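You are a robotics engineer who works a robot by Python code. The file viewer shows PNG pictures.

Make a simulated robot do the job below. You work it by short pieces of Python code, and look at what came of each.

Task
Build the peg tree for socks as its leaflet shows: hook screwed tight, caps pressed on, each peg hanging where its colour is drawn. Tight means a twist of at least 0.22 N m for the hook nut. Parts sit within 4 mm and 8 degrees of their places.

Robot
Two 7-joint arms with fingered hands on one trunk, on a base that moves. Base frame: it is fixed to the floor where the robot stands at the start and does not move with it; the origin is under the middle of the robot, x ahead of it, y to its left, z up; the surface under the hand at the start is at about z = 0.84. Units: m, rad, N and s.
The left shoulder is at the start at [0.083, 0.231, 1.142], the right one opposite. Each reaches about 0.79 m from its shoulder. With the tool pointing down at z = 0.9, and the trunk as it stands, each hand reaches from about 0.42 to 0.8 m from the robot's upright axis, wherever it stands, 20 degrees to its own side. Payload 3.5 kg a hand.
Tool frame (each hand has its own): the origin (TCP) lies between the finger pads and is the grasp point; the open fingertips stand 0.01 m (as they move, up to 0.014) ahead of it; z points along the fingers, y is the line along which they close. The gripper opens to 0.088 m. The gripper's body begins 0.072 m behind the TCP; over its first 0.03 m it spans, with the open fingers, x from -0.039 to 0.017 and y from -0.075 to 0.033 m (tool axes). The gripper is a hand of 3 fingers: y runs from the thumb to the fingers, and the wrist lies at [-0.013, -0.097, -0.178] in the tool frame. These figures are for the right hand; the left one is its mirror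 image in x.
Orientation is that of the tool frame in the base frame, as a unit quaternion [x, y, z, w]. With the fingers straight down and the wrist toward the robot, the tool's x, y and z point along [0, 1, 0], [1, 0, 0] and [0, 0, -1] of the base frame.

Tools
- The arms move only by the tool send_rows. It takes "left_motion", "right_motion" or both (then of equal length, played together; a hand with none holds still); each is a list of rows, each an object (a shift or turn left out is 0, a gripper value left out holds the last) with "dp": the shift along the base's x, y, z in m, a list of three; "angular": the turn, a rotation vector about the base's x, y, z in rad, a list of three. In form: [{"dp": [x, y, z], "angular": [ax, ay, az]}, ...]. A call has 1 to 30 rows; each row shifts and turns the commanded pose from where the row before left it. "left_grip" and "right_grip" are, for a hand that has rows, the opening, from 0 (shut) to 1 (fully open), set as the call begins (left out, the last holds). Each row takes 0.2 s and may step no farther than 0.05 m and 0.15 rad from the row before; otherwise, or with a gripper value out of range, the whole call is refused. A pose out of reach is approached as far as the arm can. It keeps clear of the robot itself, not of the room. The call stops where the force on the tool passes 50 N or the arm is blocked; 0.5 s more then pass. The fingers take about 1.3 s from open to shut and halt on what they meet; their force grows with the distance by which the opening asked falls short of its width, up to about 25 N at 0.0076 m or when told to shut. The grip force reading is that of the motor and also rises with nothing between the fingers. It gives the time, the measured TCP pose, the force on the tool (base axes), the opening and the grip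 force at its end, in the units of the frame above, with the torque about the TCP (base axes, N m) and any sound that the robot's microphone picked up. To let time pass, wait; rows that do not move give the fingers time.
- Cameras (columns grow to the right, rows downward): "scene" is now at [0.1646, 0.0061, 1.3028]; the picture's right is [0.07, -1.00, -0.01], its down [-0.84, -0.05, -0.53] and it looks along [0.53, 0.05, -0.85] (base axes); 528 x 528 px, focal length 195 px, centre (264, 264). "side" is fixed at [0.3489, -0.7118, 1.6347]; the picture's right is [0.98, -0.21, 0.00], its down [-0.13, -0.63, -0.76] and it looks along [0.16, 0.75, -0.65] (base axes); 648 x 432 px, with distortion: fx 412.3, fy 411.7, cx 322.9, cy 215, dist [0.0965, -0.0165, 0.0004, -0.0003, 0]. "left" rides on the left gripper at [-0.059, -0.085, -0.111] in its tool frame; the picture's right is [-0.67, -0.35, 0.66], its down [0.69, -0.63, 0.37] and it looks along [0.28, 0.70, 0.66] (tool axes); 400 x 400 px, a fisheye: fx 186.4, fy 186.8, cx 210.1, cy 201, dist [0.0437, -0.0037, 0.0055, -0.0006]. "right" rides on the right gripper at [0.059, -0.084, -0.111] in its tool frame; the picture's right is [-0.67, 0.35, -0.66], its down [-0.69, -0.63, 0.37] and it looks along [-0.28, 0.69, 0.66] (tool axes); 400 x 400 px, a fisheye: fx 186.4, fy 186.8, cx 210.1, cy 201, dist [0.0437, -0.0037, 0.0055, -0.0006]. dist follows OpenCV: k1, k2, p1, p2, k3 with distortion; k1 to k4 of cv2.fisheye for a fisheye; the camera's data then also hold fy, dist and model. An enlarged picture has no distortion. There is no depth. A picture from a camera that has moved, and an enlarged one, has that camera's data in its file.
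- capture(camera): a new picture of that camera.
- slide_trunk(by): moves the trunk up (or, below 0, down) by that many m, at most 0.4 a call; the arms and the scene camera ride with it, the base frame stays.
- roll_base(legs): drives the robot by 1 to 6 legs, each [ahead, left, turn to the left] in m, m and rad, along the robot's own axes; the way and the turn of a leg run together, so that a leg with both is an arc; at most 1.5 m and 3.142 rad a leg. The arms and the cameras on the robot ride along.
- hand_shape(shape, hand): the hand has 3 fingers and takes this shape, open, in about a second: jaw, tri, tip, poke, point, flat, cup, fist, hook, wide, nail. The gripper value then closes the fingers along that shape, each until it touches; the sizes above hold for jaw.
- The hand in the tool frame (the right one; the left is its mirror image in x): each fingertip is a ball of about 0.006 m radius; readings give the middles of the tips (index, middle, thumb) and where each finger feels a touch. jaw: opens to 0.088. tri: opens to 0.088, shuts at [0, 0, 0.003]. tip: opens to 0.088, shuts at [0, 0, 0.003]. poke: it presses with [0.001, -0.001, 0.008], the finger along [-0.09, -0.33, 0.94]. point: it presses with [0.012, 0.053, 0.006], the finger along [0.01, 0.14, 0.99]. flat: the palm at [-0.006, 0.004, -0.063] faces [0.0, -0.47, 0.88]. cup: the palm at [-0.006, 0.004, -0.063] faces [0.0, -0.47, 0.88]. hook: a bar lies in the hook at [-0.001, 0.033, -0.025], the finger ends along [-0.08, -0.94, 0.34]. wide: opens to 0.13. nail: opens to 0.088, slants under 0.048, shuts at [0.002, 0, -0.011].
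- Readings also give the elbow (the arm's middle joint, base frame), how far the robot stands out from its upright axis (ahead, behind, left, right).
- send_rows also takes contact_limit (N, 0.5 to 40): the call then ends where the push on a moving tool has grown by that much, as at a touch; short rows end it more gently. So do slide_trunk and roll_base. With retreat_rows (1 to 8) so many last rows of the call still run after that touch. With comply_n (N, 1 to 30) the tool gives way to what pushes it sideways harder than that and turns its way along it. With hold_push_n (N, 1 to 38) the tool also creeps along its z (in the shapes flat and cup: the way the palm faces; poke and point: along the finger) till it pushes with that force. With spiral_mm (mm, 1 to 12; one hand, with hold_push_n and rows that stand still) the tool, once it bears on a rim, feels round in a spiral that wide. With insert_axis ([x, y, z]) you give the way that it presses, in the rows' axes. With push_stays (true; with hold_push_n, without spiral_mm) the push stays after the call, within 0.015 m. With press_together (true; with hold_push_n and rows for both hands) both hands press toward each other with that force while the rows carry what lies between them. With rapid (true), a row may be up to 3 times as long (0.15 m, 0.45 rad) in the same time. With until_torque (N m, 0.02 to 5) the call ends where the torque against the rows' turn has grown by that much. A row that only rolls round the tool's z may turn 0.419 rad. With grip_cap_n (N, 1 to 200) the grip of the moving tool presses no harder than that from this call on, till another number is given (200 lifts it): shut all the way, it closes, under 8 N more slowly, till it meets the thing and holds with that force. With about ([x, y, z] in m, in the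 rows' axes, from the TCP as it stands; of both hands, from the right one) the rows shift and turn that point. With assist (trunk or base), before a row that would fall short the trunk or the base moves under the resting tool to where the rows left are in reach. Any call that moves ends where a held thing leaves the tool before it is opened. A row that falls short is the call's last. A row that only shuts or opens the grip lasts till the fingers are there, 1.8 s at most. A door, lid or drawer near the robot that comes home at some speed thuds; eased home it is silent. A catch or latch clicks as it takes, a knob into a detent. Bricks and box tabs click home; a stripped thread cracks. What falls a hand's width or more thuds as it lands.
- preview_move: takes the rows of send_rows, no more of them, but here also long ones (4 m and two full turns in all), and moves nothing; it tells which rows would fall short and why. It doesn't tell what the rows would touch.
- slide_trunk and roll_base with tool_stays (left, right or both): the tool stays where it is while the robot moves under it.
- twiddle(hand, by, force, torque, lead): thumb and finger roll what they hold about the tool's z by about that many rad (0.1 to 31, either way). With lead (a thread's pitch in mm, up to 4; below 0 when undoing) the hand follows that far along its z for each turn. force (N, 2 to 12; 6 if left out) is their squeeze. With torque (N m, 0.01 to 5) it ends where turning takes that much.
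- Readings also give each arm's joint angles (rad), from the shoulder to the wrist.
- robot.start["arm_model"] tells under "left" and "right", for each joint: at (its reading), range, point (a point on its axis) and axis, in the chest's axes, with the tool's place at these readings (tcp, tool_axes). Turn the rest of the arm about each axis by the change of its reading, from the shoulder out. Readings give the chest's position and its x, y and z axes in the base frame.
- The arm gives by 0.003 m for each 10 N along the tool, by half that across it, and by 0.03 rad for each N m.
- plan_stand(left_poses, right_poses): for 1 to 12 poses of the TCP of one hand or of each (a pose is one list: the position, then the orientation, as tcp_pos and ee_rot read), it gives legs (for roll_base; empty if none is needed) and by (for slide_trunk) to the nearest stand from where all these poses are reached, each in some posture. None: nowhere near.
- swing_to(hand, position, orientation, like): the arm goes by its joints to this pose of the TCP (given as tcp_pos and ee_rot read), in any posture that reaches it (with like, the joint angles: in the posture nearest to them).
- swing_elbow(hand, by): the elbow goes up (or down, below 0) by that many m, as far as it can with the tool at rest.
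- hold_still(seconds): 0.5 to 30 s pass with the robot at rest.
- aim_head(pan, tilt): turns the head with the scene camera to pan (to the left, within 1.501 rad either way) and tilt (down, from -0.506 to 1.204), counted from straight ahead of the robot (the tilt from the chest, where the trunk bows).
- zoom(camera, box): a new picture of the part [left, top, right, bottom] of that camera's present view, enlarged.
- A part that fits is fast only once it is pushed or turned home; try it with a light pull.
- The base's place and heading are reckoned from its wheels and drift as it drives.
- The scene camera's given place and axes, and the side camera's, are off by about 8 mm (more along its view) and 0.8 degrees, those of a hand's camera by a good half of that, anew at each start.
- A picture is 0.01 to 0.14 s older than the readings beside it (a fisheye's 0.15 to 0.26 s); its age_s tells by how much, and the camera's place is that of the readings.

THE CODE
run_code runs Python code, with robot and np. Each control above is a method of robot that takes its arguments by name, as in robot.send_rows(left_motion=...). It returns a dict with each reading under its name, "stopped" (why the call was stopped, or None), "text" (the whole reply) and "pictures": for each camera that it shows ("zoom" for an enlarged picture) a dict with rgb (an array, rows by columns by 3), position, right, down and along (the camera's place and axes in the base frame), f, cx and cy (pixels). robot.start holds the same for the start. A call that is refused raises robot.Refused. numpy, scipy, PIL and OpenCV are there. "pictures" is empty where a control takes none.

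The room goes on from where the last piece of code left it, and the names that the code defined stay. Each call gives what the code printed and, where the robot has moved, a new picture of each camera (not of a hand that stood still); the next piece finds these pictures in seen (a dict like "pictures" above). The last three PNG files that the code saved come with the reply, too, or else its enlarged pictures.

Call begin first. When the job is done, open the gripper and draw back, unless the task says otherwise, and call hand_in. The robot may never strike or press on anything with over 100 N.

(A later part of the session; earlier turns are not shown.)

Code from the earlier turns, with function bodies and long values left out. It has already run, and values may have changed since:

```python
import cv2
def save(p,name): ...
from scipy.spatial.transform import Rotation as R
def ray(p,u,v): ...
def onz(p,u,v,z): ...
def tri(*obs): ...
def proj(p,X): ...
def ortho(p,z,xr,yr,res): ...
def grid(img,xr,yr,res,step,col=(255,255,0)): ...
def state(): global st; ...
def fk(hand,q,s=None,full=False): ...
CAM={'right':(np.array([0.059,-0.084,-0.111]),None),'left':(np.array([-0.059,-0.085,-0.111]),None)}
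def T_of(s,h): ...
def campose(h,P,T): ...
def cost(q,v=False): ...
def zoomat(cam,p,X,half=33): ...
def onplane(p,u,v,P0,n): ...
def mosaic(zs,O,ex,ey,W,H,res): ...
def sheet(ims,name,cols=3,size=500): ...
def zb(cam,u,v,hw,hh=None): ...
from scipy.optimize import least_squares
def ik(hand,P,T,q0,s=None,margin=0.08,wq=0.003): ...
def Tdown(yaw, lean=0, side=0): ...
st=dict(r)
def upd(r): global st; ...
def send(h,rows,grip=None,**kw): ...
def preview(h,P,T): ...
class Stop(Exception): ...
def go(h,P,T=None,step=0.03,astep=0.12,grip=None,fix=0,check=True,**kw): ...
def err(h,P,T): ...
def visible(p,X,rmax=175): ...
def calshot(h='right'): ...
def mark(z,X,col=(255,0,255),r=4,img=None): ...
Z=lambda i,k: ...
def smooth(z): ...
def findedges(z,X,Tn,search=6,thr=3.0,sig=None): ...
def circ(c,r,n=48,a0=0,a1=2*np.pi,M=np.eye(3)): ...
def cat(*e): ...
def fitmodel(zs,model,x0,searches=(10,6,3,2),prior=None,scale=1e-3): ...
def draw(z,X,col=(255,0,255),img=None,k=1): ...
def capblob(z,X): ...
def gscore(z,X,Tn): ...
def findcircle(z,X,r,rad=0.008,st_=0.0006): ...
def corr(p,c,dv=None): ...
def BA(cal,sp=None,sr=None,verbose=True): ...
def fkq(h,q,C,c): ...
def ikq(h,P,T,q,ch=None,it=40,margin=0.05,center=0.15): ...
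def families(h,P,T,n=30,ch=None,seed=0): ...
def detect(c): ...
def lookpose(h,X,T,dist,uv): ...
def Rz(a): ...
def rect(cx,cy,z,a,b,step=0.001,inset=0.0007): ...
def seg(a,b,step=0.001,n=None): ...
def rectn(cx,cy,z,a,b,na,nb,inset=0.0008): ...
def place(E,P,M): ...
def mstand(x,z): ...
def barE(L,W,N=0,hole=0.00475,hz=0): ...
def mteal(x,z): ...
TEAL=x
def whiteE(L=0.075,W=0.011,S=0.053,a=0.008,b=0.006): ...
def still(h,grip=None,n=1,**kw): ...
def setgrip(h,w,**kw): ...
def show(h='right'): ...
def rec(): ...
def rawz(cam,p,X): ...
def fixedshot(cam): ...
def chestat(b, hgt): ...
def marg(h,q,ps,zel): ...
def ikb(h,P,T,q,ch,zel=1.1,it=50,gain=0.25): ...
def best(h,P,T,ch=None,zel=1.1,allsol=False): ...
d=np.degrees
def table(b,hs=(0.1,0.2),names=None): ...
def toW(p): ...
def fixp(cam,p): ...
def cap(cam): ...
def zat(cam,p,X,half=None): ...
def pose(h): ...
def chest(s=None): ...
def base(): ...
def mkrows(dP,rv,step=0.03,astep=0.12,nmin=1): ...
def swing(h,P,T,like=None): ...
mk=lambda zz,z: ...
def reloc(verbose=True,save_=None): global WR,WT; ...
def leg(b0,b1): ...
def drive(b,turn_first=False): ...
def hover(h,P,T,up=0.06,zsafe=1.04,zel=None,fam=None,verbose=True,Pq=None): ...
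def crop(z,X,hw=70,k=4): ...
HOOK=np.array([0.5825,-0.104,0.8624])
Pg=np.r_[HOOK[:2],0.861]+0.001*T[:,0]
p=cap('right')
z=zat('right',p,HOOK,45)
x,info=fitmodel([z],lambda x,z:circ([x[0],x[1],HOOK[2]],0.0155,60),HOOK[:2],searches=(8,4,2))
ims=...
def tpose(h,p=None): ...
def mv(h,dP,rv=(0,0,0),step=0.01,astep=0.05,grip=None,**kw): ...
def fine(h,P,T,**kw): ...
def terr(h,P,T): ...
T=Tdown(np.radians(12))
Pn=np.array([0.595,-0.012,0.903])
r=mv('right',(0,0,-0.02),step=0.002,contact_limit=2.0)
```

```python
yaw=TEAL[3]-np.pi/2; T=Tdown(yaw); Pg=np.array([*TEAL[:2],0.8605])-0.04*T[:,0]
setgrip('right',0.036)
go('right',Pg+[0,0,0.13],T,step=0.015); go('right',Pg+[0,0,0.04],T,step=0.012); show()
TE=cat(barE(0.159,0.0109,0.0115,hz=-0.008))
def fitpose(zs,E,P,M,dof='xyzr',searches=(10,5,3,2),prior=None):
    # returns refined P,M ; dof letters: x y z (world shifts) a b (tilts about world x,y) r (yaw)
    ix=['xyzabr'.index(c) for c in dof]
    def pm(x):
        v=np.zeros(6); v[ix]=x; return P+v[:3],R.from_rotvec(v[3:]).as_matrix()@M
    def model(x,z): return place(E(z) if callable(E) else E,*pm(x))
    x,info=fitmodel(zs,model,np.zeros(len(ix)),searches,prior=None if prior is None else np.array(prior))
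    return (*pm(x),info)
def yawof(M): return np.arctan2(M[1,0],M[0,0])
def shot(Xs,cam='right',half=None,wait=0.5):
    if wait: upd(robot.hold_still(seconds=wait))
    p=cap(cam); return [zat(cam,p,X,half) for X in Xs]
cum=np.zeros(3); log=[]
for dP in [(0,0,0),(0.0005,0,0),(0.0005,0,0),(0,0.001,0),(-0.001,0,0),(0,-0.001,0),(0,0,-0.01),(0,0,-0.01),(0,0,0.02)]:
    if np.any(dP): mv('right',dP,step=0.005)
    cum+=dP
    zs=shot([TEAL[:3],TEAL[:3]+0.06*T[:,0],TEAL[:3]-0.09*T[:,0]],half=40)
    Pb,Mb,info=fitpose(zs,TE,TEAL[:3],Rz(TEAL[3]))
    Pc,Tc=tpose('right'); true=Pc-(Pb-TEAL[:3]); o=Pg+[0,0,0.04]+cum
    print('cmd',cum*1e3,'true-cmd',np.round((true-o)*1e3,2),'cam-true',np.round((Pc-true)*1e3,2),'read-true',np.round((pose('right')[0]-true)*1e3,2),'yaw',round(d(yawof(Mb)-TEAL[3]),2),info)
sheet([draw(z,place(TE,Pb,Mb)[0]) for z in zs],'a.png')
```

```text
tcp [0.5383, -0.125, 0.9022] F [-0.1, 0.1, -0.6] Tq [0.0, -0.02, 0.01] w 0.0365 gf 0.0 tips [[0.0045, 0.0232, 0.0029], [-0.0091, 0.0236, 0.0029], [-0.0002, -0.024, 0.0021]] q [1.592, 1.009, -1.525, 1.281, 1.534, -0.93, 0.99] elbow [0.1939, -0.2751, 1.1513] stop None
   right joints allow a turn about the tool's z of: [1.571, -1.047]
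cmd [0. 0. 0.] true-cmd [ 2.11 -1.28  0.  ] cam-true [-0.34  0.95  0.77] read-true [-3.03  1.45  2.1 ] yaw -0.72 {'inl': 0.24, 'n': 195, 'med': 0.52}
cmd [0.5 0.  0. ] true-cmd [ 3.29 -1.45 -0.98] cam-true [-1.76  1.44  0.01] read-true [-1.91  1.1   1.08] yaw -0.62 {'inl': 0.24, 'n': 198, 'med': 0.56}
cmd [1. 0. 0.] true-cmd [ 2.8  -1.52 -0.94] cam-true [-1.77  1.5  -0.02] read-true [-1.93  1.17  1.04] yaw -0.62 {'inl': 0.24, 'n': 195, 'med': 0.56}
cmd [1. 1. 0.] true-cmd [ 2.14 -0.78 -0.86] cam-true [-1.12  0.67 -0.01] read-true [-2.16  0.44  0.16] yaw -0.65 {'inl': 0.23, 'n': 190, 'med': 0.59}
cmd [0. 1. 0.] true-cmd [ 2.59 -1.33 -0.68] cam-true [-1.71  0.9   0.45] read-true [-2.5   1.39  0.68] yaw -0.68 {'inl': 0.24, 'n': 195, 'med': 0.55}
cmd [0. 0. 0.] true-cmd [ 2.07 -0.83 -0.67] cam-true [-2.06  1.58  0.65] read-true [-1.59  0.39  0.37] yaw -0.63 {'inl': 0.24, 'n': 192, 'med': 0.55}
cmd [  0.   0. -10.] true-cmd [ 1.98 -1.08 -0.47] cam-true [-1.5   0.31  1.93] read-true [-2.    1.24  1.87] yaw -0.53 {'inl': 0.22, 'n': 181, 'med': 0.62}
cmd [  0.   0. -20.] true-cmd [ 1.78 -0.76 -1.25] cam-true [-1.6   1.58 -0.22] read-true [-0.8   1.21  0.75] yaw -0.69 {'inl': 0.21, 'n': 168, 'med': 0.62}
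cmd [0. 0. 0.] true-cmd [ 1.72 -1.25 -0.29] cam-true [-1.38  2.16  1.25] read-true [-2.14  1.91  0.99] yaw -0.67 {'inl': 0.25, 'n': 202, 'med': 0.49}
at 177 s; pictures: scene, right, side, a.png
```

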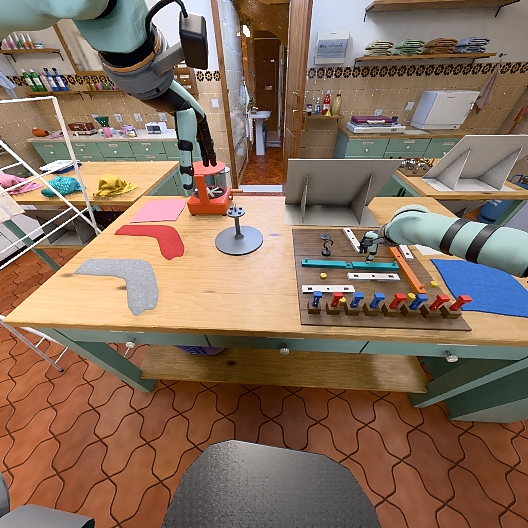

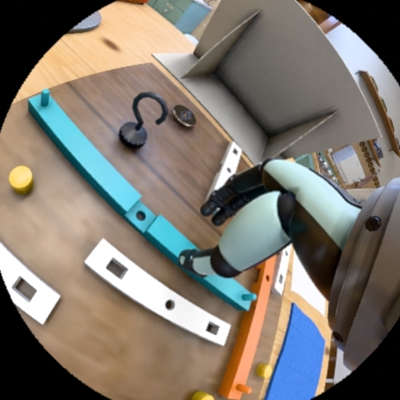

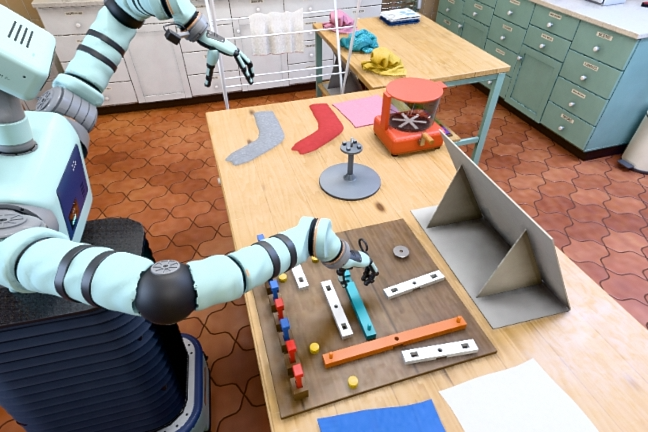

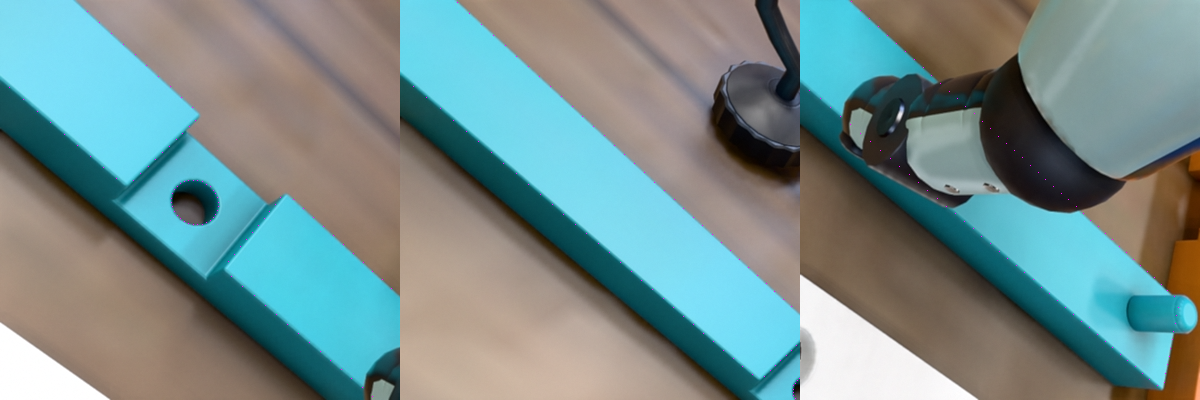

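```python
def goal(Pb,Mb,off,dz,flip=0):
    # tool x along the bar; the bar's centre lies at +off along tool x
    T=Tdown(yawof(Mb)-np.pi/2+flip); return Pb-off*T[:,0]+[0,0,dz],T
Pg,T=goal(Pb,Mb,0.04,-0.0045)
fine('right',Pg+[0,0,0.018],T,step=0.008,contact_limit=4)
zs=shot([Pb,Pb+0.06*T[:,0],Pb-0.09*T[:,0]],half=40); Pb,Mb,info=fitpose(zs,TE,Pb,Mb); Pg,T=goal(Pb,Mb,0.04,-0.0045); print(Pb,d(yawof(Mb)),info,terr('right',Pg,T))
fine('right',Pg,T,step=0.005,contact_limit=4); show()
if not st['stopped']:
    setgrip('right',0,grip_cap_n=200); still('right',n=2); show()
    mv('right',(0,0,0.008),step=0.002); mv('right',(0,0,0.05),step=0.01); upd(robot.hold_still(seconds=0.5)); show()
    P,T0=tpose('right'); Pb=P+0.04*T0[:,0]+[0,0,0.0045]; Mb=Rz(yawof(T0))
    zs=shot([Pb,Pb+0.06*T[:,0],Pb+0.13*T[:,0],Pb-0.11*T[:,0]],half=40)
    Pb,Mb,info=fitpose(zs,TE,Pb,Mb,'xyzabr',searches=(14,8,4,2)); print(info,T0.T@(Pb-P)*1e3,np.degrees(R.from_matrix(Rz(yawof(T0)).T@Mb).as_rotvec()))
    sheet([draw(z,place(TE,Pb,Mb)[0]) for z in zs],'a.png',cols=4)
```

```text
[ 0.537  -0.0871  0.8626] 93.00598242217525 {'inl': 0.21, 'n': 171, 'med': 0.36} (array([-1.3,  0. , 18.8]), array([-0.38,  0.32, -0.04]))
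tcp [0.538, -0.1255, 0.8593] F [0.3, 0.5, 0.6] Tq [-0.05, -0.03, -0.05] w 0.0365 gf 0.0 tips [[0.0045, 0.0232, 0.0029], [-0.0091, 0.0236, 0.0029], [-0.0002, -0.024, 0.0021]] q [1.531, 0.972, -1.555, 1.258, 1.44, -0.843, 1.038] elbow [0.1949, -0.2717, 1.1268] stop None
   right joints allow a turn about the tool's z of: [1.396, -1.047]
tcp [0.5379, -0.1255, 0.8595] F [-0.6, -0.4, -0.1] Tq [-0.03, -0.02, 0.02] w 0.0156 gf 25.0 tips [[0.0097, 0.0117, 0.0036], [-0.0077, 0.0146, 0.0039], [0.0007, -0.014, 0.0016]] q [1.531, 0.972, -1.555, 1.26, 1.438, -0.843, 1.04] elbow [0.1949, -0.2717, 1.1268] stop None
   left_mean force: [-0.07, -0.3, 0.1]
   right_mean force: [-0.22, -0.35, -0.04]
   right_touch: [[0.01, 0.0091, 0.0034], [-0.0094, 0.0122, 0.0028], [-0.0006, -0.0121, 0.0021]]
   right joints allow a turn about the tool's z of: [1.396, -1.047]
tcp [0.5369, -0.1246, 0.9177] F [0.1, -0.6, -1.5] Tq [-0.03, 0.03, 0.01] w 0.0153 gf 24.3 tips [[0.0004, 0.0124, 0.0035], [-0.0097, 0.013, 0.0027], [-0.0027, -0.0165, 0.0015]] q [1.613, 1.03, -1.518, 1.311, 1.546, -0.962, 1.023] elbow [0.1895, -0.28, 1.1562] stop None
   left_mean force: [0.11, 0.16, -0.03]
   right_mean force: [0.13, -0.52, -1.13]
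   right_touch: [[0.0015, 0.0095, 0.003], [-0.0094, 0.0099, 0.003], [-0.0037, -0.0117, 0.0016]]
{'inl': 0.04, 'n': 48, 'med': 0.66} [39.6143 -0.8578 -5.9899] [-3.2058  0.847  -1.6447]
at 187 s; pictures: scene, right, side, a.png
```

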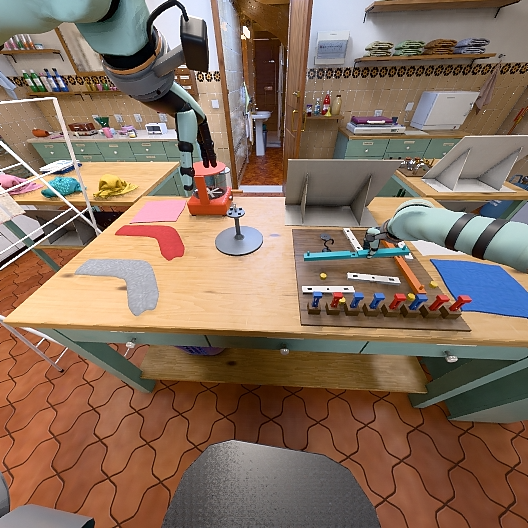

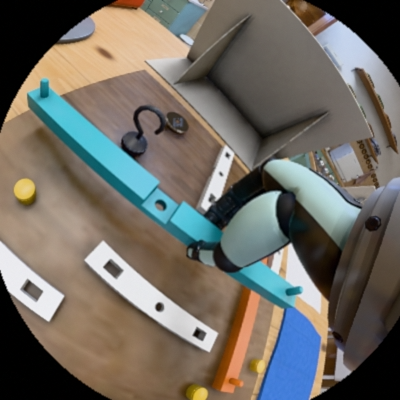

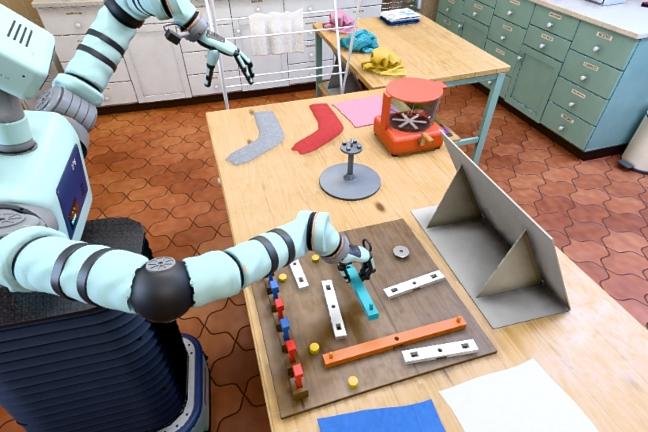

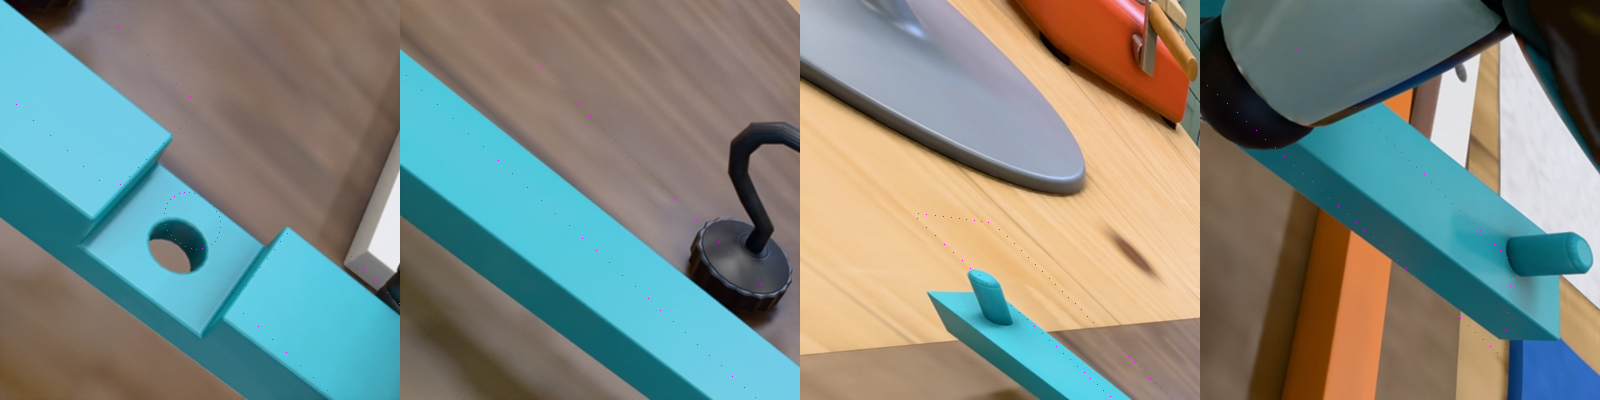

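```python
def pnp(obs,P,M):
    f=lambda x:np.concatenate([proj(z,R.from_rotvec(x[3:]).as_matrix()@M@np.array(X)+P+x[:3])-(u,v) for z,X,u,v in obs])
    o=least_squares(f,np.zeros(6),x_scale=1e-3); return P+o.x[:3],R.from_rotvec(o.x[3:]).as_matrix()@M,np.round(o.fun,1)
W_=0.0109;N_=0.0115
Pb,Mb,e=pnp([(zs[0],(N_,-W_,0),171,133),(zs[0],(N_,W_,0),92,217),(zs[0],(-N_,-W_,0),287,228),(zs[0],(-N_,W_,0),223,317),(zs[2],(0.159,W_,0),128,291),(zs[3],(-0.159,W_,0),358,338)],Pb,Mb); print(e)
Pb,Mb,info=fitpose(zs,TE,Pb,Mb,'xyzabr',searches=(6,4,2)); print(info,T0.T@(Pb-P)*1e3,np.degrees(R.from_matrix(Rz(yawof(T0)).T@Mb).as_rotvec()))
def draw(z,X,col=(255,0,255),img=None,k=1):
    img=z['rgb'].copy() if img is None else img
    for uv in np.atleast_2d(proj(z,X)):
        if 0<=uv[0]<img.shape[1] and 0<=uv[1]<img.shape[0]: cv2.circle(img,(int(uv[0]*16),int(uv[1]*16)),14,col,-1,cv2.LINE_AA,4)
    return img
sheet([draw(z,place(TE,Pb,Mb)[0]) for z in zs],'a.png',cols=4)
z2=[zat('scene',cap('scene'),P,70),zat('side',cap('side'),P,75)]
sheet([draw(z,place(TE,Pb,Mb)[0]) for z in z2],'b.png')
```

```text
[ 2.7  3.1  1.9  1.8 -2.3 -3.6 -2.1 -2.1 -1.1  0.1  0.2  1. ]
{'inl': 0.2, 'n': 213, 'med': 0.18} [38.7636 -1.4769  0.2076] [0.9133 7.5522 0.0934]
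at 187 s; pictures: a.png, b.png
```

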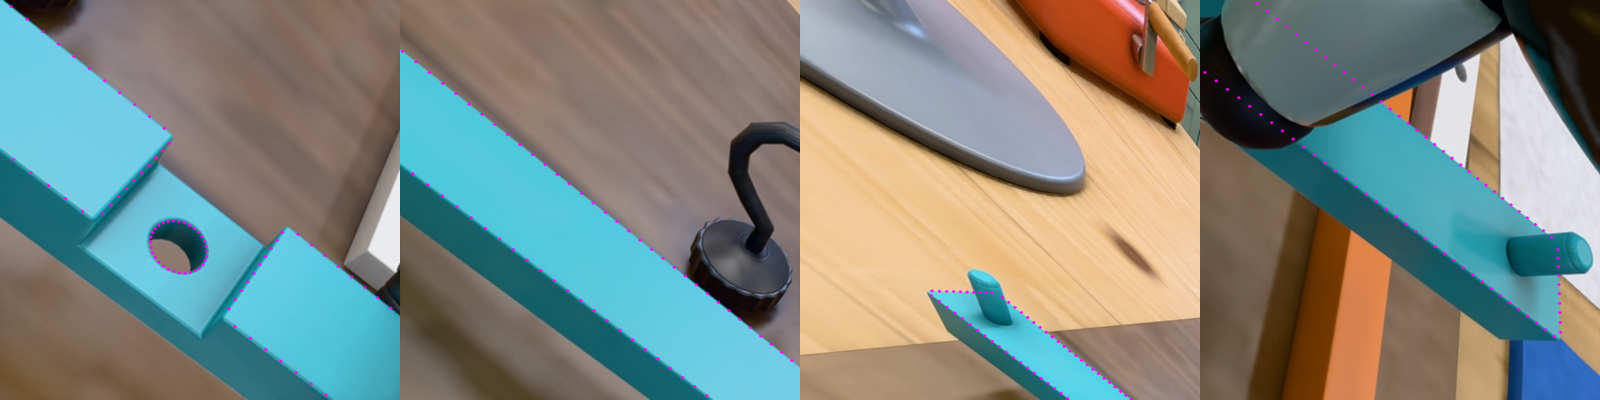

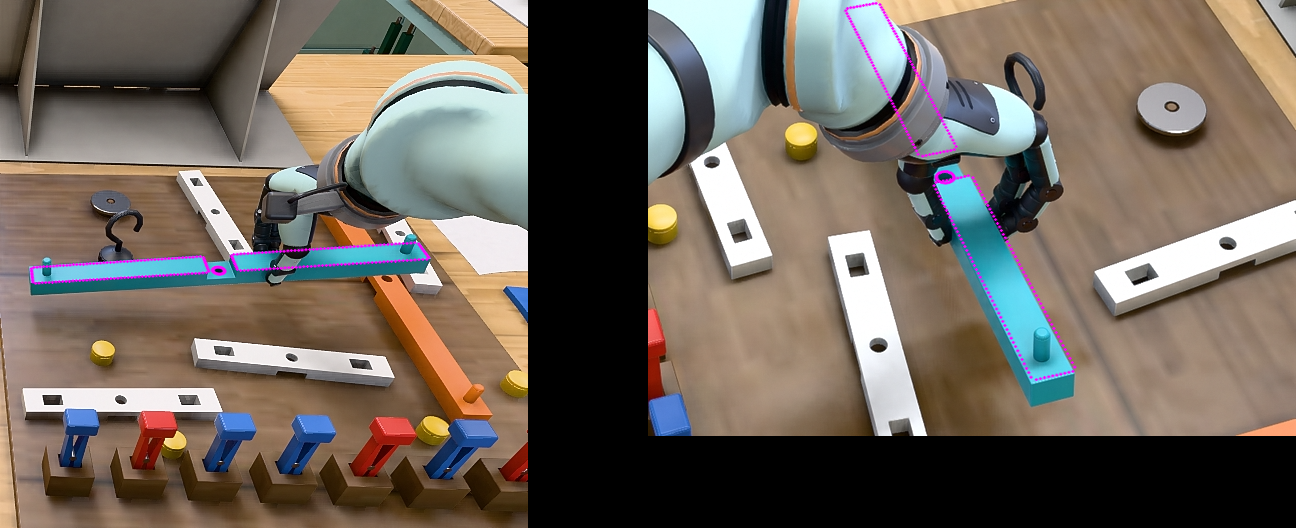

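```python
HELD={}
def setheld(Pb,Mb,h='right'):
    P,T0=tpose(h); HELD[h]=(T0.T@(Pb-P),T0.T@Mb)
def held(h='right'):
    P,T0=tpose(h); return P+T0@HELD[h][0],T0@HELD[h][1]
def toolfor(Pb,Mb,h='right'):
    T=Mb@HELD[h][1].T; return Pb-T@HELD[h][0],T
FL=np.diag([1.,-1,-1])
def heldstr(h='right'): return f"off {np.round(HELD[h][0]*1e3,1)} rot {np.round(np.degrees(R.from_matrix(FL@HELD[h][1]).as_rotvec()),2)}"
def track(E,ds,name='a.png',searches=(10,5,3,2),dof='xyzabr',wait=0.5,half=40):
    if wait: upd(robot.hold_still(seconds=wait))
    Pb,Mb=held(); zs=shot([Pb+d_*Mb[:,0] for d_ in ds],half=half,wait=0)
    Pb,Mb,info=fitpose(zs,E,Pb,Mb,dof,searches=searches); setheld(Pb,Mb); print('held',heldstr(),info,'at',Pb,'tilt',np.round(np.degrees(Mb[:2,2]),2),'yaw',round(d(yawof(Mb)),2))
    if name: sheet([draw(z,place(E(z) if callable(E) else E,Pb,Mb)[0]) for z in zs],name,cols=4)
    return Pb,Mb,zs,info
setheld(Pb,Mb)
mv('right',(0,0,0.1),step=0.012)
DS=(0,0.06,0.13,-0.11)
Pb,Mb,zs,info=track(TE,DS)
fine('right',*toolfor(Pb,Rz(yawof(Mb))),astep=0.03)
Pb,Mb,zs,info=track(TE,DS)
Pb,Mb,zs,info=track(TE,DS,wait=4); show()
```

```text
held off [39.7 -1.5  1.3] rot [ 2.29  7.57 -0.38] {'inl': 0.04, 'n': 39, 'med': 0.74} at [ 0.5358 -0.0848  1.0168] tilt [1.78 7.44] yaw 92.66
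held off [39.7 -0.9  0.3] rot [3.02 7.66 1.35] {'inl': 0.2, 'n': 214, 'med': 0.24} at [ 0.5365 -0.0859  1.0171] tilt [0.65 0.05] yaw 94.34
held off [39.9 -0.8  0.1] rot [1.38 7.9  1.37] {'inl': 0.05, 'n': 51, 'med': 0.75} at [ 0.5366 -0.0858  1.0174] tilt [-1.   0.2] yaw 94.24
tcp [0.539, -0.1241, 1.0121] F [0.9, -0.2, -0.7] Tq [-0.05, -0.03, 0.01] w 0.0153 gf 25.0 tips [[0.0074, 0.0116, 0.0029], [-0.0083, 0.0131, 0.0023], [0.0038, -0.0161, 0.0016]] q [1.721, 1.127, -1.436, 1.319, 1.778, -1.03, 0.93] elbow [0.1752, -0.293, 1.1893] stop None
   left_mean force: [-0.13, -0.09, -0.04]
   right_mean force: [-0.03, 0.07, -1.03]
   right_touch: [[0.008, 0.0085, 0.0031], [-0.0091, 0.0108, 0.0019], [0.0034, -0.013, 0.0013]]
at 195 s; pictures: scene, right, side, a.png
```

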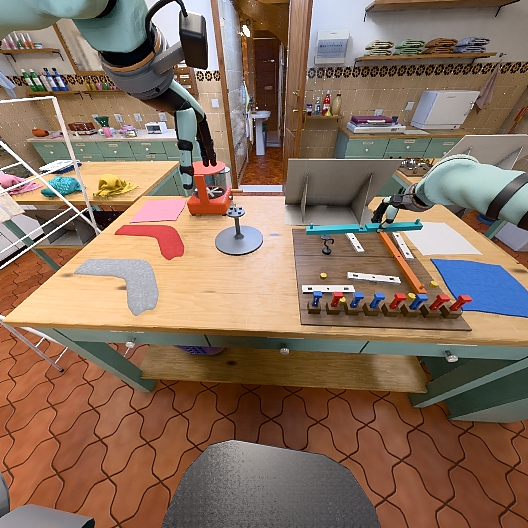

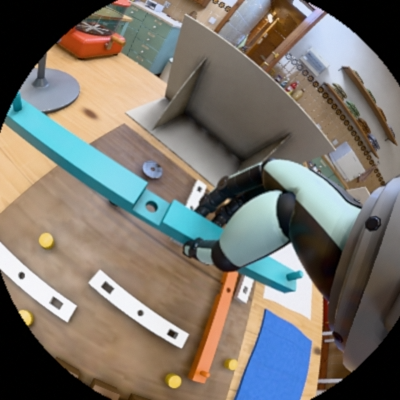

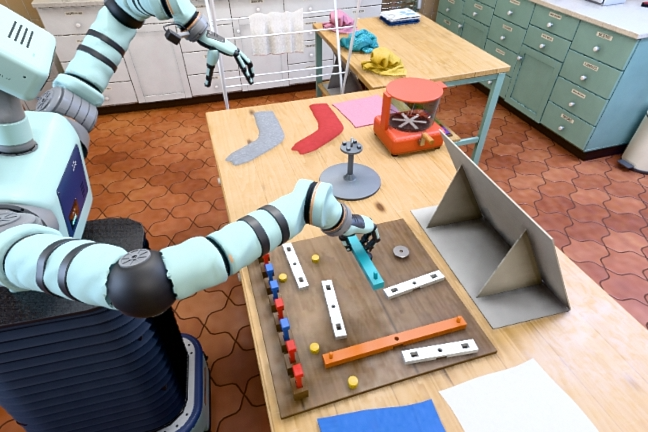

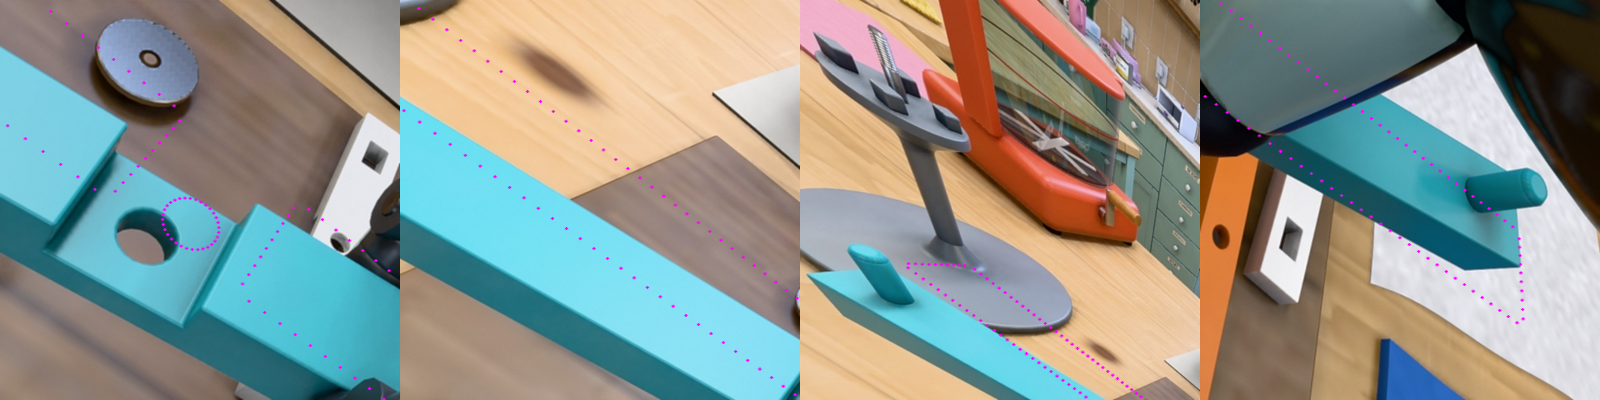

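```python
def tipsx():
    t=np.array(st['right_fingertips'])*1e3; return ' '.join('(%.1f %.1f %.1f)'%tuple(x) for x in t)+' gf %.1f'%st['right_gripper_force']
mv('right',(0,0,-0.11),step=0.012); print(tipsx())
for i in range(6): upd(robot.hold_still(seconds=0.7)); print(st['clock'],tipsx())
for capn in (14,10):
    still('right',0,n=3,grip_cap_n=capn); print('cap',capn)
    for i in range(5): upd(robot.hold_still(seconds=0.7)); print(st['clock'],tipsx())
```

```text
(5.3 13.2 3.6) (-8.3 13.1 2.3) (2.5 -15.3 1.8) gf 24.9
198.3 (6.2 13.3 3.2) (-9.1 14.5 3.5) (-0.8 -15.6 1.7) gf 24.3
199.0 (11.4 11.4 3.5) (-7.3 13.8 2.6) (1.2 -16.5 2.3) gf 25.0
199.7 (10.2 12.5 2.9) (-7.3 13.8 2.6) (1.2 -16.5 2.3) gf 25.1
200.4 (5.7 12.6 3.3) (-9.6 12.6 1.9) (1.8 -15.4 1.8) gf 25.4
201.1 (3.8 13.5 3.2) (-9.6 12.6 1.9) (1.8 -15.4 1.8) gf 24.7
201.8 (3.8 13.5 3.2) (-9.6 12.6 1.9) (1.8 -15.4 1.8) gf 24.9
cap 14
203.6 (5.4 14.3 2.9) (-8.2 14.1 3.1) (0.9 -15.2 2.5) gf 14.0
204.3 (5.4 14.3 2.9) (-8.2 14.1 3.1) (0.9 -15.2 2.5) gf 13.9
205.0 (5.4 14.3 2.9) (-8.2 14.1 3.1) (0.9 -15.2 2.5) gf 14.0
205.7 (5.4 14.3 2.9) (-8.2 14.1 3.1) (0.9 -15.2 2.5) gf 14.2
206.4 (5.4 14.3 2.9) (-8.2 14.1 3.1) (0.9 -15.2 2.5) gf 14.3
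cap 10
207.9 (5.4 14.3 2.9) (-8.9 14.7 2.9) (2.2 -15.2 2.5) gf 10.2
208.6 (3.7 14.1 3.3) (-8.9 14.7 2.9) (0.6 -15.7 3.0) gf 10.5
209.3 (6.3 14.1 3.2) (-8.9 14.7 2.9) (-0.7 -15.6 3.1) gf 9.8
210.0 (6.3 14.1 3.2) (-8.9 14.7 2.9) (-0.7 -15.6 3.1) gf 9.4
210.7 (6.3 14.1 3.2) (-8.9 14.7 2.9) (-0.7 -15.6 3.1) gf 10.3
at 211 s; pictures: scene, right, side
```

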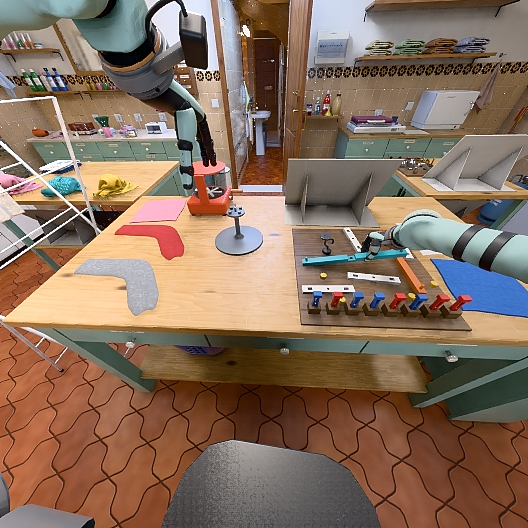

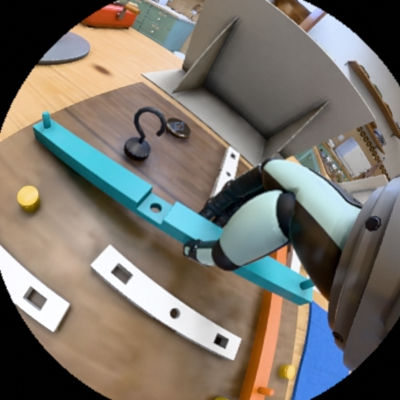

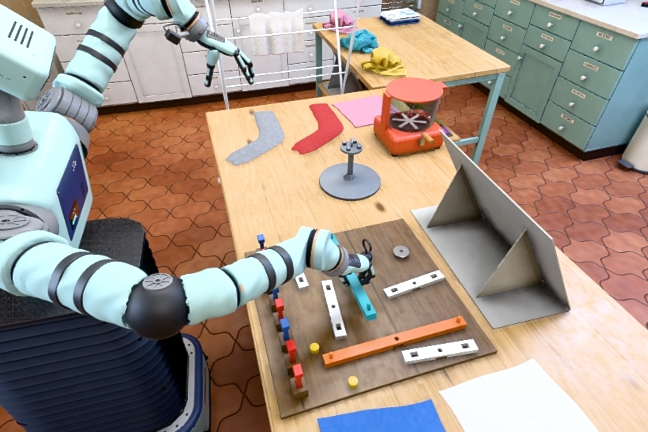

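```python
still('right',0,n=2,grip_cap_n=14)
def coarse(p,E,Pb,Mb,piv,pitch=(-12,12.1,1.5),yw=(-9,9.1,1.5),sx=(-0.004,0,0.004),k=6):
    E=E(p) if callable(E) else E
    G=[]
    for a in np.radians(np.arange(*pitch)):
        for b in np.radians(np.arange(*yw)):
            Q=Mb@R.from_euler('yz',[a,b]).as_matrix()@Mb.T
            for s in sx: G.append((piv+Q@(Pb-piv)+s*Mb[:,0],Q@Mb))
    XX=[place(E,*g) for g in G]; s=gscore(p,np.vstack([x[0] for x in XX]),np.vstack([x[1] for x in XX])).reshape(len(G),-1).mean(1)
    res=[fitpose([p],E,*G[i],'xyzabr',searches=(3,2,1.5),prior=[0.002]*3+[0.03]*3) for i in np.argsort(-s)[:k]]
    return max(res,key=lambda r:gscore(p,*place(E,r[0],r[1])).mean())
def track(E,ds,name='a.png',searches=(8,5,3,2),dof='xyzabr',wait=0.5,half=40,wide=True):
    if wait: upd(robot.hold_still(seconds=wait))
    Pb,Mb=held(); p=cap('right')
    if wide: Pb,Mb,_=coarse(p,E,Pb,Mb,tpose('right')[0])
    zs=[zat('right',p,Pb+d_*Mb[:,0],half) for d_ in ds]
    Pb,Mb,info=fitpose(zs,E,Pb,Mb,dof,searches=searches); setheld(Pb,Mb); print('held',heldstr(),info,'at',Pb,'tilt',np.round(np.degrees(Mb[:2,2]),2),'yaw',round(d(yawof(Mb)),2))
    if name: sheet([draw(z,place(E(z) if callable(E) else E,Pb,Mb)[0]) for z in zs],name,cols=4)
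    return Pb,Mb,zs,info
Pb,Mb,zs,info=track(TE,DS); print(tipsx())
Pb,Mb,zs,info=track(TE,DS,wait=4); print(tipsx()); show()
```

```text
held off [41.4 -2.3  7.8] rot [ 3.03 19.17  0.68] {'inl': 0.24, 'n': 256, 'med': 0.2} at [ 0.5334 -0.0851  0.8991] tilt [ 0.12 11.34] yaw 93.49
(6.3 13.8 3.3) (-8.9 14.7 2.9) (0.1 -15.3 1.8) gf 13.8
held off [41.5 -2.3  7.8] rot [ 3.01 19.19  0.72] {'inl': 0.24, 'n': 257, 'med': 0.21} at [ 0.5334 -0.0851  0.899 ] tilt [ 0.1  11.35] yaw 93.54
(6.3 13.8 3.3) (-8.9 14.7 2.9) (0.1 -15.3 1.8) gf 14.3
tcp [0.5369, -0.1242, 0.9022] F [-0.8, 0.8, -0.6] Tq [-0.01, 0.0, 0.02] w 0.0171 gf 14.3 tips [[0.0063, 0.0138, 0.0033], [-0.0089, 0.0147, 0.0029], [0.0001, -0.0153, 0.0018]] q [1.527, 1.066, -1.461, 1.325, 1.541, -0.815, 0.974] elbow [0.1796, -0.294, 1.1367] stop None
   left_mean force: [0.03, -0.23, 0.03]
   right_mean force: [0.05, -0.12, -1.01]
   right_touch: [[0.0059, 0.0096, 0.0028], [-0.0088, 0.0096, 0.0027], [-0.0003, -0.0121, 0.0015]]
at 216 s; pictures: scene, side, a.png
```

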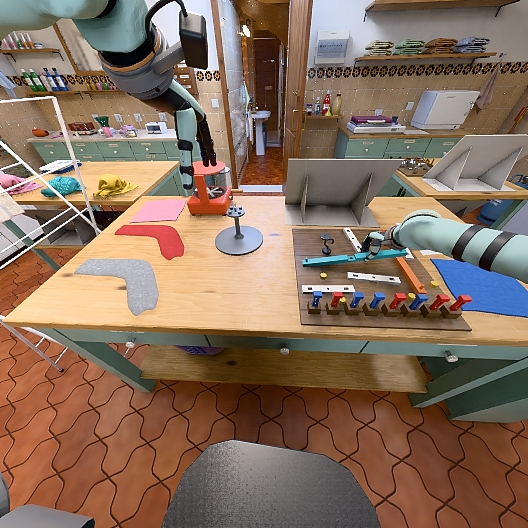

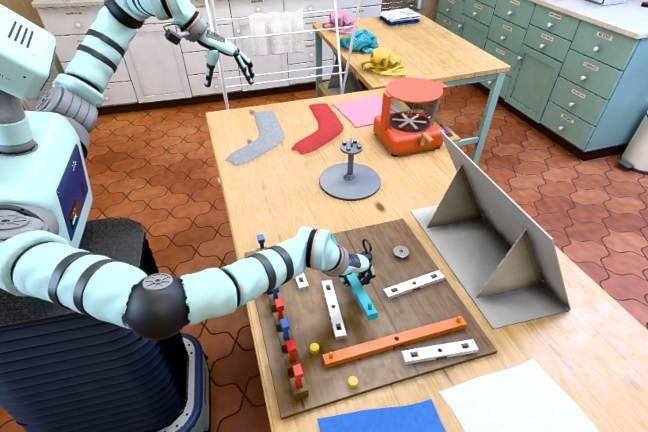

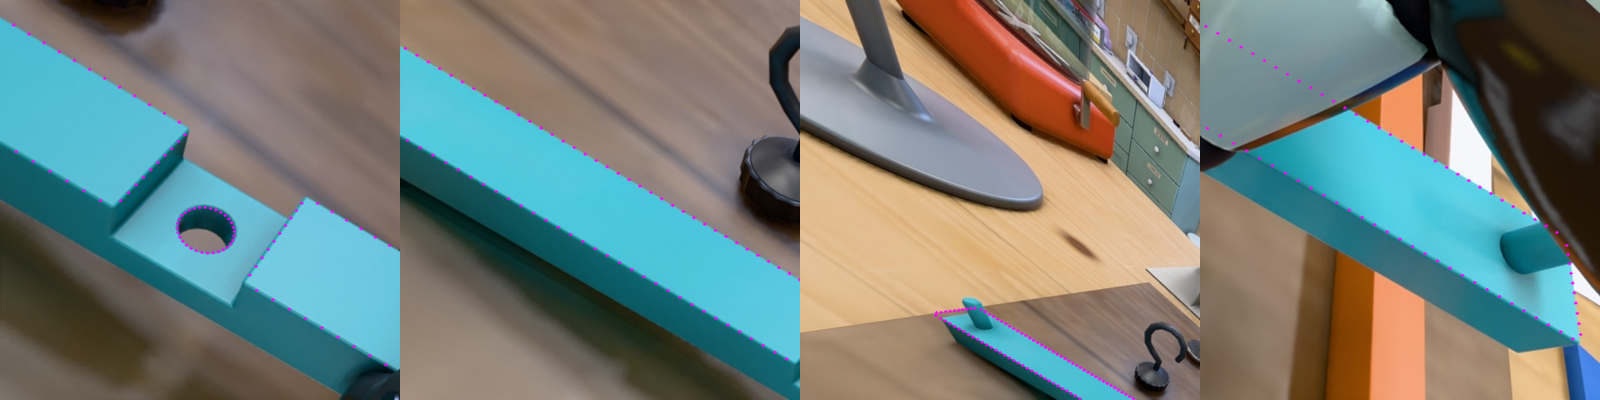

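```python
P,T0=tpose('right'); T=Tdown(yawof(Mb)-np.pi/2)
Pt=np.array([P[0]+0.003,P[1]+0.002,0.868])
fine('right',Pt,T,step=0.004,astep=0.02,contact_limit=4); show()
r=mv('right',(0,0,-0.012),step=0.002,contact_limit=3); show()
setgrip('right',0.036); mv('right',(0,0,0.025),step=0.006)
Pb=np.array([0.536,-0.083,0.864]); Mb=Rz(yawof(Mb))
upd(robot.hold_still(seconds=0.5)); p=cap('right'); Pb,Mb,info=coarse(p,TE,Pb,Mb,Pb,pitch=(0,1,2))
Mb=Rz(yawof(Mb)); zs=shot([Pb+d_*Mb[:,0] for d_ in DS],half=40); Pb,Mb,info=fitpose(zs,TE,Pb,Mb); print(Pb,d(yawof(Mb)),info)
sheet([draw(z,place(TE,Pb,Mb)[0]) for z in zs],'a.png',cols=4)
```

```text
tcp [0.5416, -0.1225, 0.8699] F [-1.5, -0.2, -0.5] Tq [0.1, 0.01, 0.0] w 0.0171 gf 14.5 tips [[0.0063, 0.0138, 0.0033], [-0.0089, 0.0147, 0.0029], [0.0017, -0.0146, 0.0019]] q [1.546, 0.969, -1.541, 1.25, 1.464, -0.867, 1.016] elbow [0.1934, -0.2694, 1.1283] stop None
   right_touch: [[0.0059, 0.0105, 0.0027], [-0.0092, 0.01, 0.003], [0.001, -0.0118, 0.0031]]
   right joints allow a turn about the tool's z of: [1.396, -1.047]
tcp [0.5407, -0.1218, 0.8608] F [-0.4, -0.3, 0.9] Tq [0.08, -0.03, 0.01] w 0.017 gf 14.1 tips [[0.0063, 0.0138, 0.0033], [-0.0079, 0.014, 0.0029], [0.0017, -0.0146, 0.0019]] q [1.529, 0.958, -1.539, 1.239, 1.443, -0.852, 1.018] elbow [0.1984, -0.2705, 1.1264] stop stopped in row 6 (right hand): the force on the tool changed by as much as was asked; the commanded pose now lies on the row's line, as far along as the tool got
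   right_touch: [[0.0063, 0.0101, 0.0032], [-0.008, 0.0099, 0.0027], [0.0016, -0.0123, 0.0023]]
   right joints allow a turn about the tool's z of: [1.396, -1.047]
[ 0.536  -0.0833  0.8657] 91.06783128858855 {'inl': 0.07, 'n': 76, 'med': 0.79}
at 224 s; pictures: scene, right, side, a.png
```

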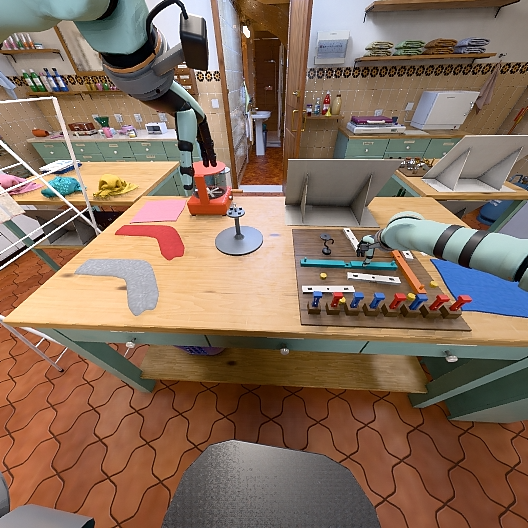

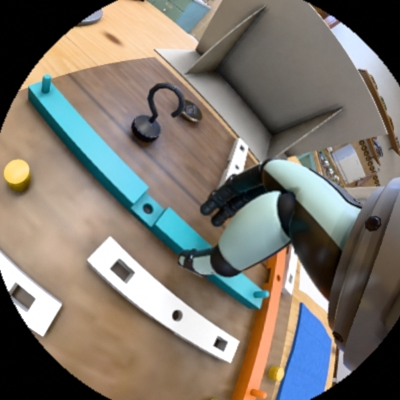

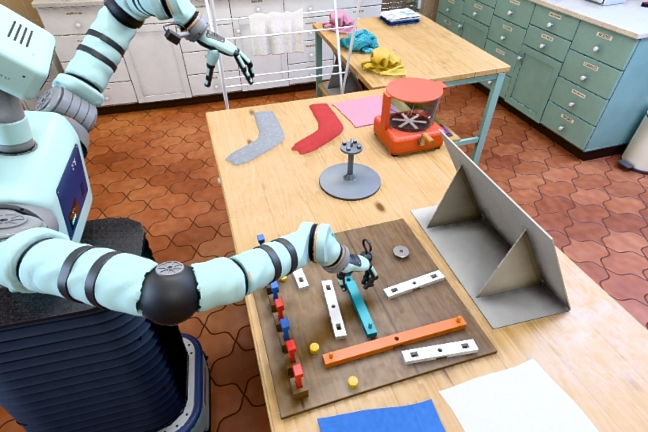

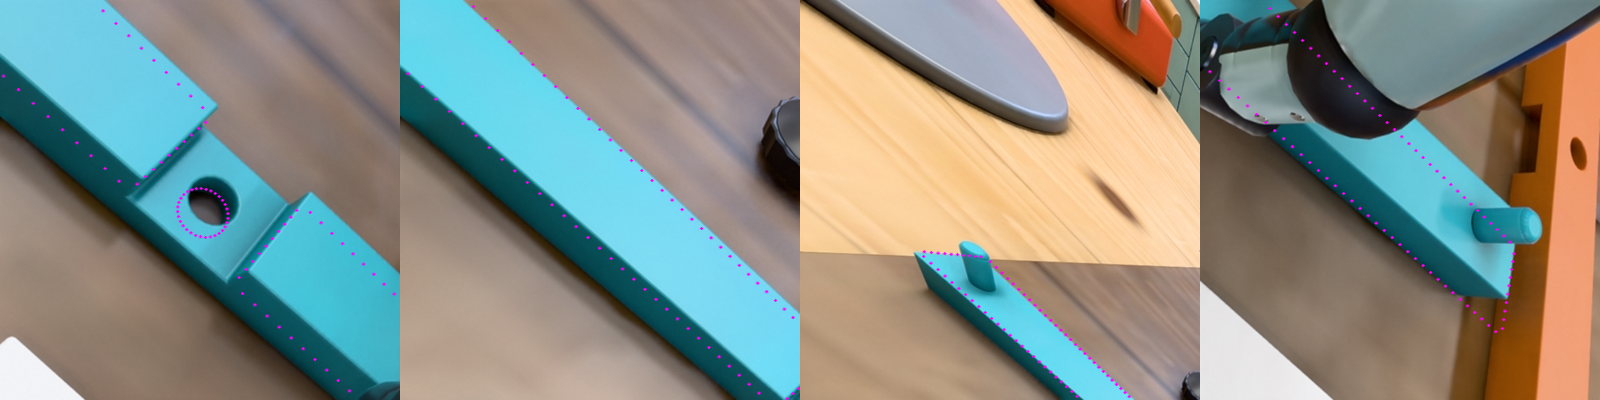

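```python
def inimg(z,X):
    uv=np.atleast_2d(proj(z,X)); H,W=z['rgb'].shape[:2]; return (uv[:,0]>3)&(uv[:,0]<W-4)&(uv[:,1]>3)&(uv[:,1]<H-4)
def quality(zs,X,Tn):
    a=b=0
    for z in zs:
        m,n,ok=findedges(z,X,Tn,2); rr=np.abs(np.sum((np.atleast_2d(proj(z,X))-m)*n,1)); a+=(ok&(rr<1.2)).sum(); b+=inimg(z,X).sum()
    return round(a/max(b,1),2)
def locate(E,Pb,Mb,ds,rad=0.006,yr_=4,cam='right',name='a.png',half=40,dof='xyzr',wait=0.5):
    if wait: upd(robot.hold_still(seconds=wait))
    p=cap(cam); Ee=E(p) if callable(E) else E; Ee=(Ee[0][::2],Ee[1][::2]); g=np.arange(-rad,rad+1e-9,0.0015)
    G=[(Pb+[a,b,0],Rz(np.radians(t))@Mb) for a in g for b in g for t in np.arange(-yr_,yr_+0.01,1.0)]
    XX=[place(Ee,*x) for x in G]; s=gscore(p,np.vstack([x[0] for x in XX]),np.vstack([x[1] for x in XX])).reshape(len(G),-1).mean(1)
    zs=[zat(cam,p,G[s.argmax()][0]+d_*G[s.argmax()][1][:,0],half) for d_ in ds]
    res=[fitpose(zs,E,*G[i],dof,searches=(8,5,3,2)) for i in np.argsort(-s)[:4]]
    ql=[quality(zs,*place(E(zs[0]) if callable(E) else E,r[0],r[1])) for r in res]; Pb,Mb,info=res[int(np.argmax(ql))]
    print('located',Pb,'yaw %.2f'%d(yawof(Mb)),'q',max(ql),info['med'])
    if name: sheet([draw(z,place(E(z) if callable(E) else E,Pb,Mb)[0]) for z in zs],name,cols=4)
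    return Pb,Mb,max(ql)
Pb,Mb,ql=locate(TE,np.array([0.539,-0.083,0.8635]),Rz(np.radians(93)),DS)
assert ql>0.6
Pg,T=goal(Pb,Mb,0.023,-0.003)
fine('right',Pg+[0,0,0.018],T,step=0.008,contact_limit=4)
Pb,Mb,ql=locate(TE,Pb,Mb,DS,rad=0.003,yr_=1); assert ql>0.6
Pg,T=goal(Pb,Mb,0.023,-0.003)
fine('right',Pg,T,step=0.005,contact_limit=4); show(); assert not st['stopped']
setgrip('right',0,grip_cap_n=6); still('right',0,n=2,grip_cap_n=15); print(tipsx())
setheld(Pb,Mb); Pb,Mb,zs,info=track(TE,DS,name=None)
mv('right',(0,0,0.008),step=0.002); mv('right',(0,0,0.04),step=0.008)
Pb,Mb,zs,info=track(TE,DS,name=None); print(tipsx())
Pb,Mb,zs,info=track(TE,DS,wait=3,name='b.png'); print(tipsx()); show()
```

```text
located [ 0.5394 -0.083   0.8655] yaw 92.95 q 0.88 0.51
located [ 0.5392 -0.0825  0.8655] yaw 92.95 q 0.8 0.44
tcp [0.539, -0.105, 0.8623] F [-0.4, 0.1, 0.6] Tq [0.01, -0.01, -0.02] w 0.0347 gf 0.1 tips [[0.0061, 0.0242, 0.0027], [-0.0097, 0.0237, 0.003], [-0.0004, -0.0251, 0.003]] q [1.534, 0.932, -1.531, 1.253, 1.424, -0.887, 1.082] elbow [0.201, -0.2608, 1.1251] stop None
   right joints allow a turn about the tool's z of: [1.396, -1.047]
(4.1 14.4 3.0) (-9.3 14.2 2.9) (0.3 -15.0 2.2) gf 15.2
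held off [25.5 -2.9 -7.2] rot [ 3.05  2.01 -2.04] {'inl': 0.16, 'n': 178, 'med': 0.34} at [ 0.5364 -0.0813  0.8683] tilt [3.   1.83] yaw 91.05
held off [24.7 -0.5 -2.4] rot [ 3.2   4.68 -1.59] {'inl': 0.23, 'n': 248, 'med': 0.23} at [ 0.5398 -0.0832  0.9111] tilt [3.11 4.65] yaw 91.52
(3.9 13.7 4.6) (-9.3 14.2 2.9) (0.6 -14.3 2.2) gf 15.3
held off [25.  -1.1 -2.8] rot [ 3.2   4.54 -0.8 ] {'inl': 0.22, 'n': 244, 'med': 0.26} at [ 0.5391 -0.083   0.9114] tilt [3.08 4.53] yaw 92.31
(4.6 14.5 3.6) (-9.3 14.2 2.9) (0.6 -14.3 2.2) gf 15.5
tcp [0.5394, -0.1048, 0.9085] F [-0.7, 0.9, -0.5] Tq [-0.01, -0.02, 0.02] w 0.0162 gf 15.5 tips [[0.0046, 0.0145, 0.0036], [-0.0093, 0.0142, 0.0029], [0.0006, -0.0143, 0.0022]] q [1.6, 0.979, -1.499, 1.295, 1.513, -0.981, 1.066] elbow [0.1977, -0.2686, 1.1479] stop None
   left_mean force: [0.03, -0.04, 0.08]
   right_mean force: [0.17, 0.05, -0.96]
   right_touch: [[0.0053, 0.0108, 0.0027], [-0.0098, 0.0112, 0.0031], [0.0009, -0.0107, 0.0014]]
at 236 s; pictures: scene, right, side, a.png, b.png
```

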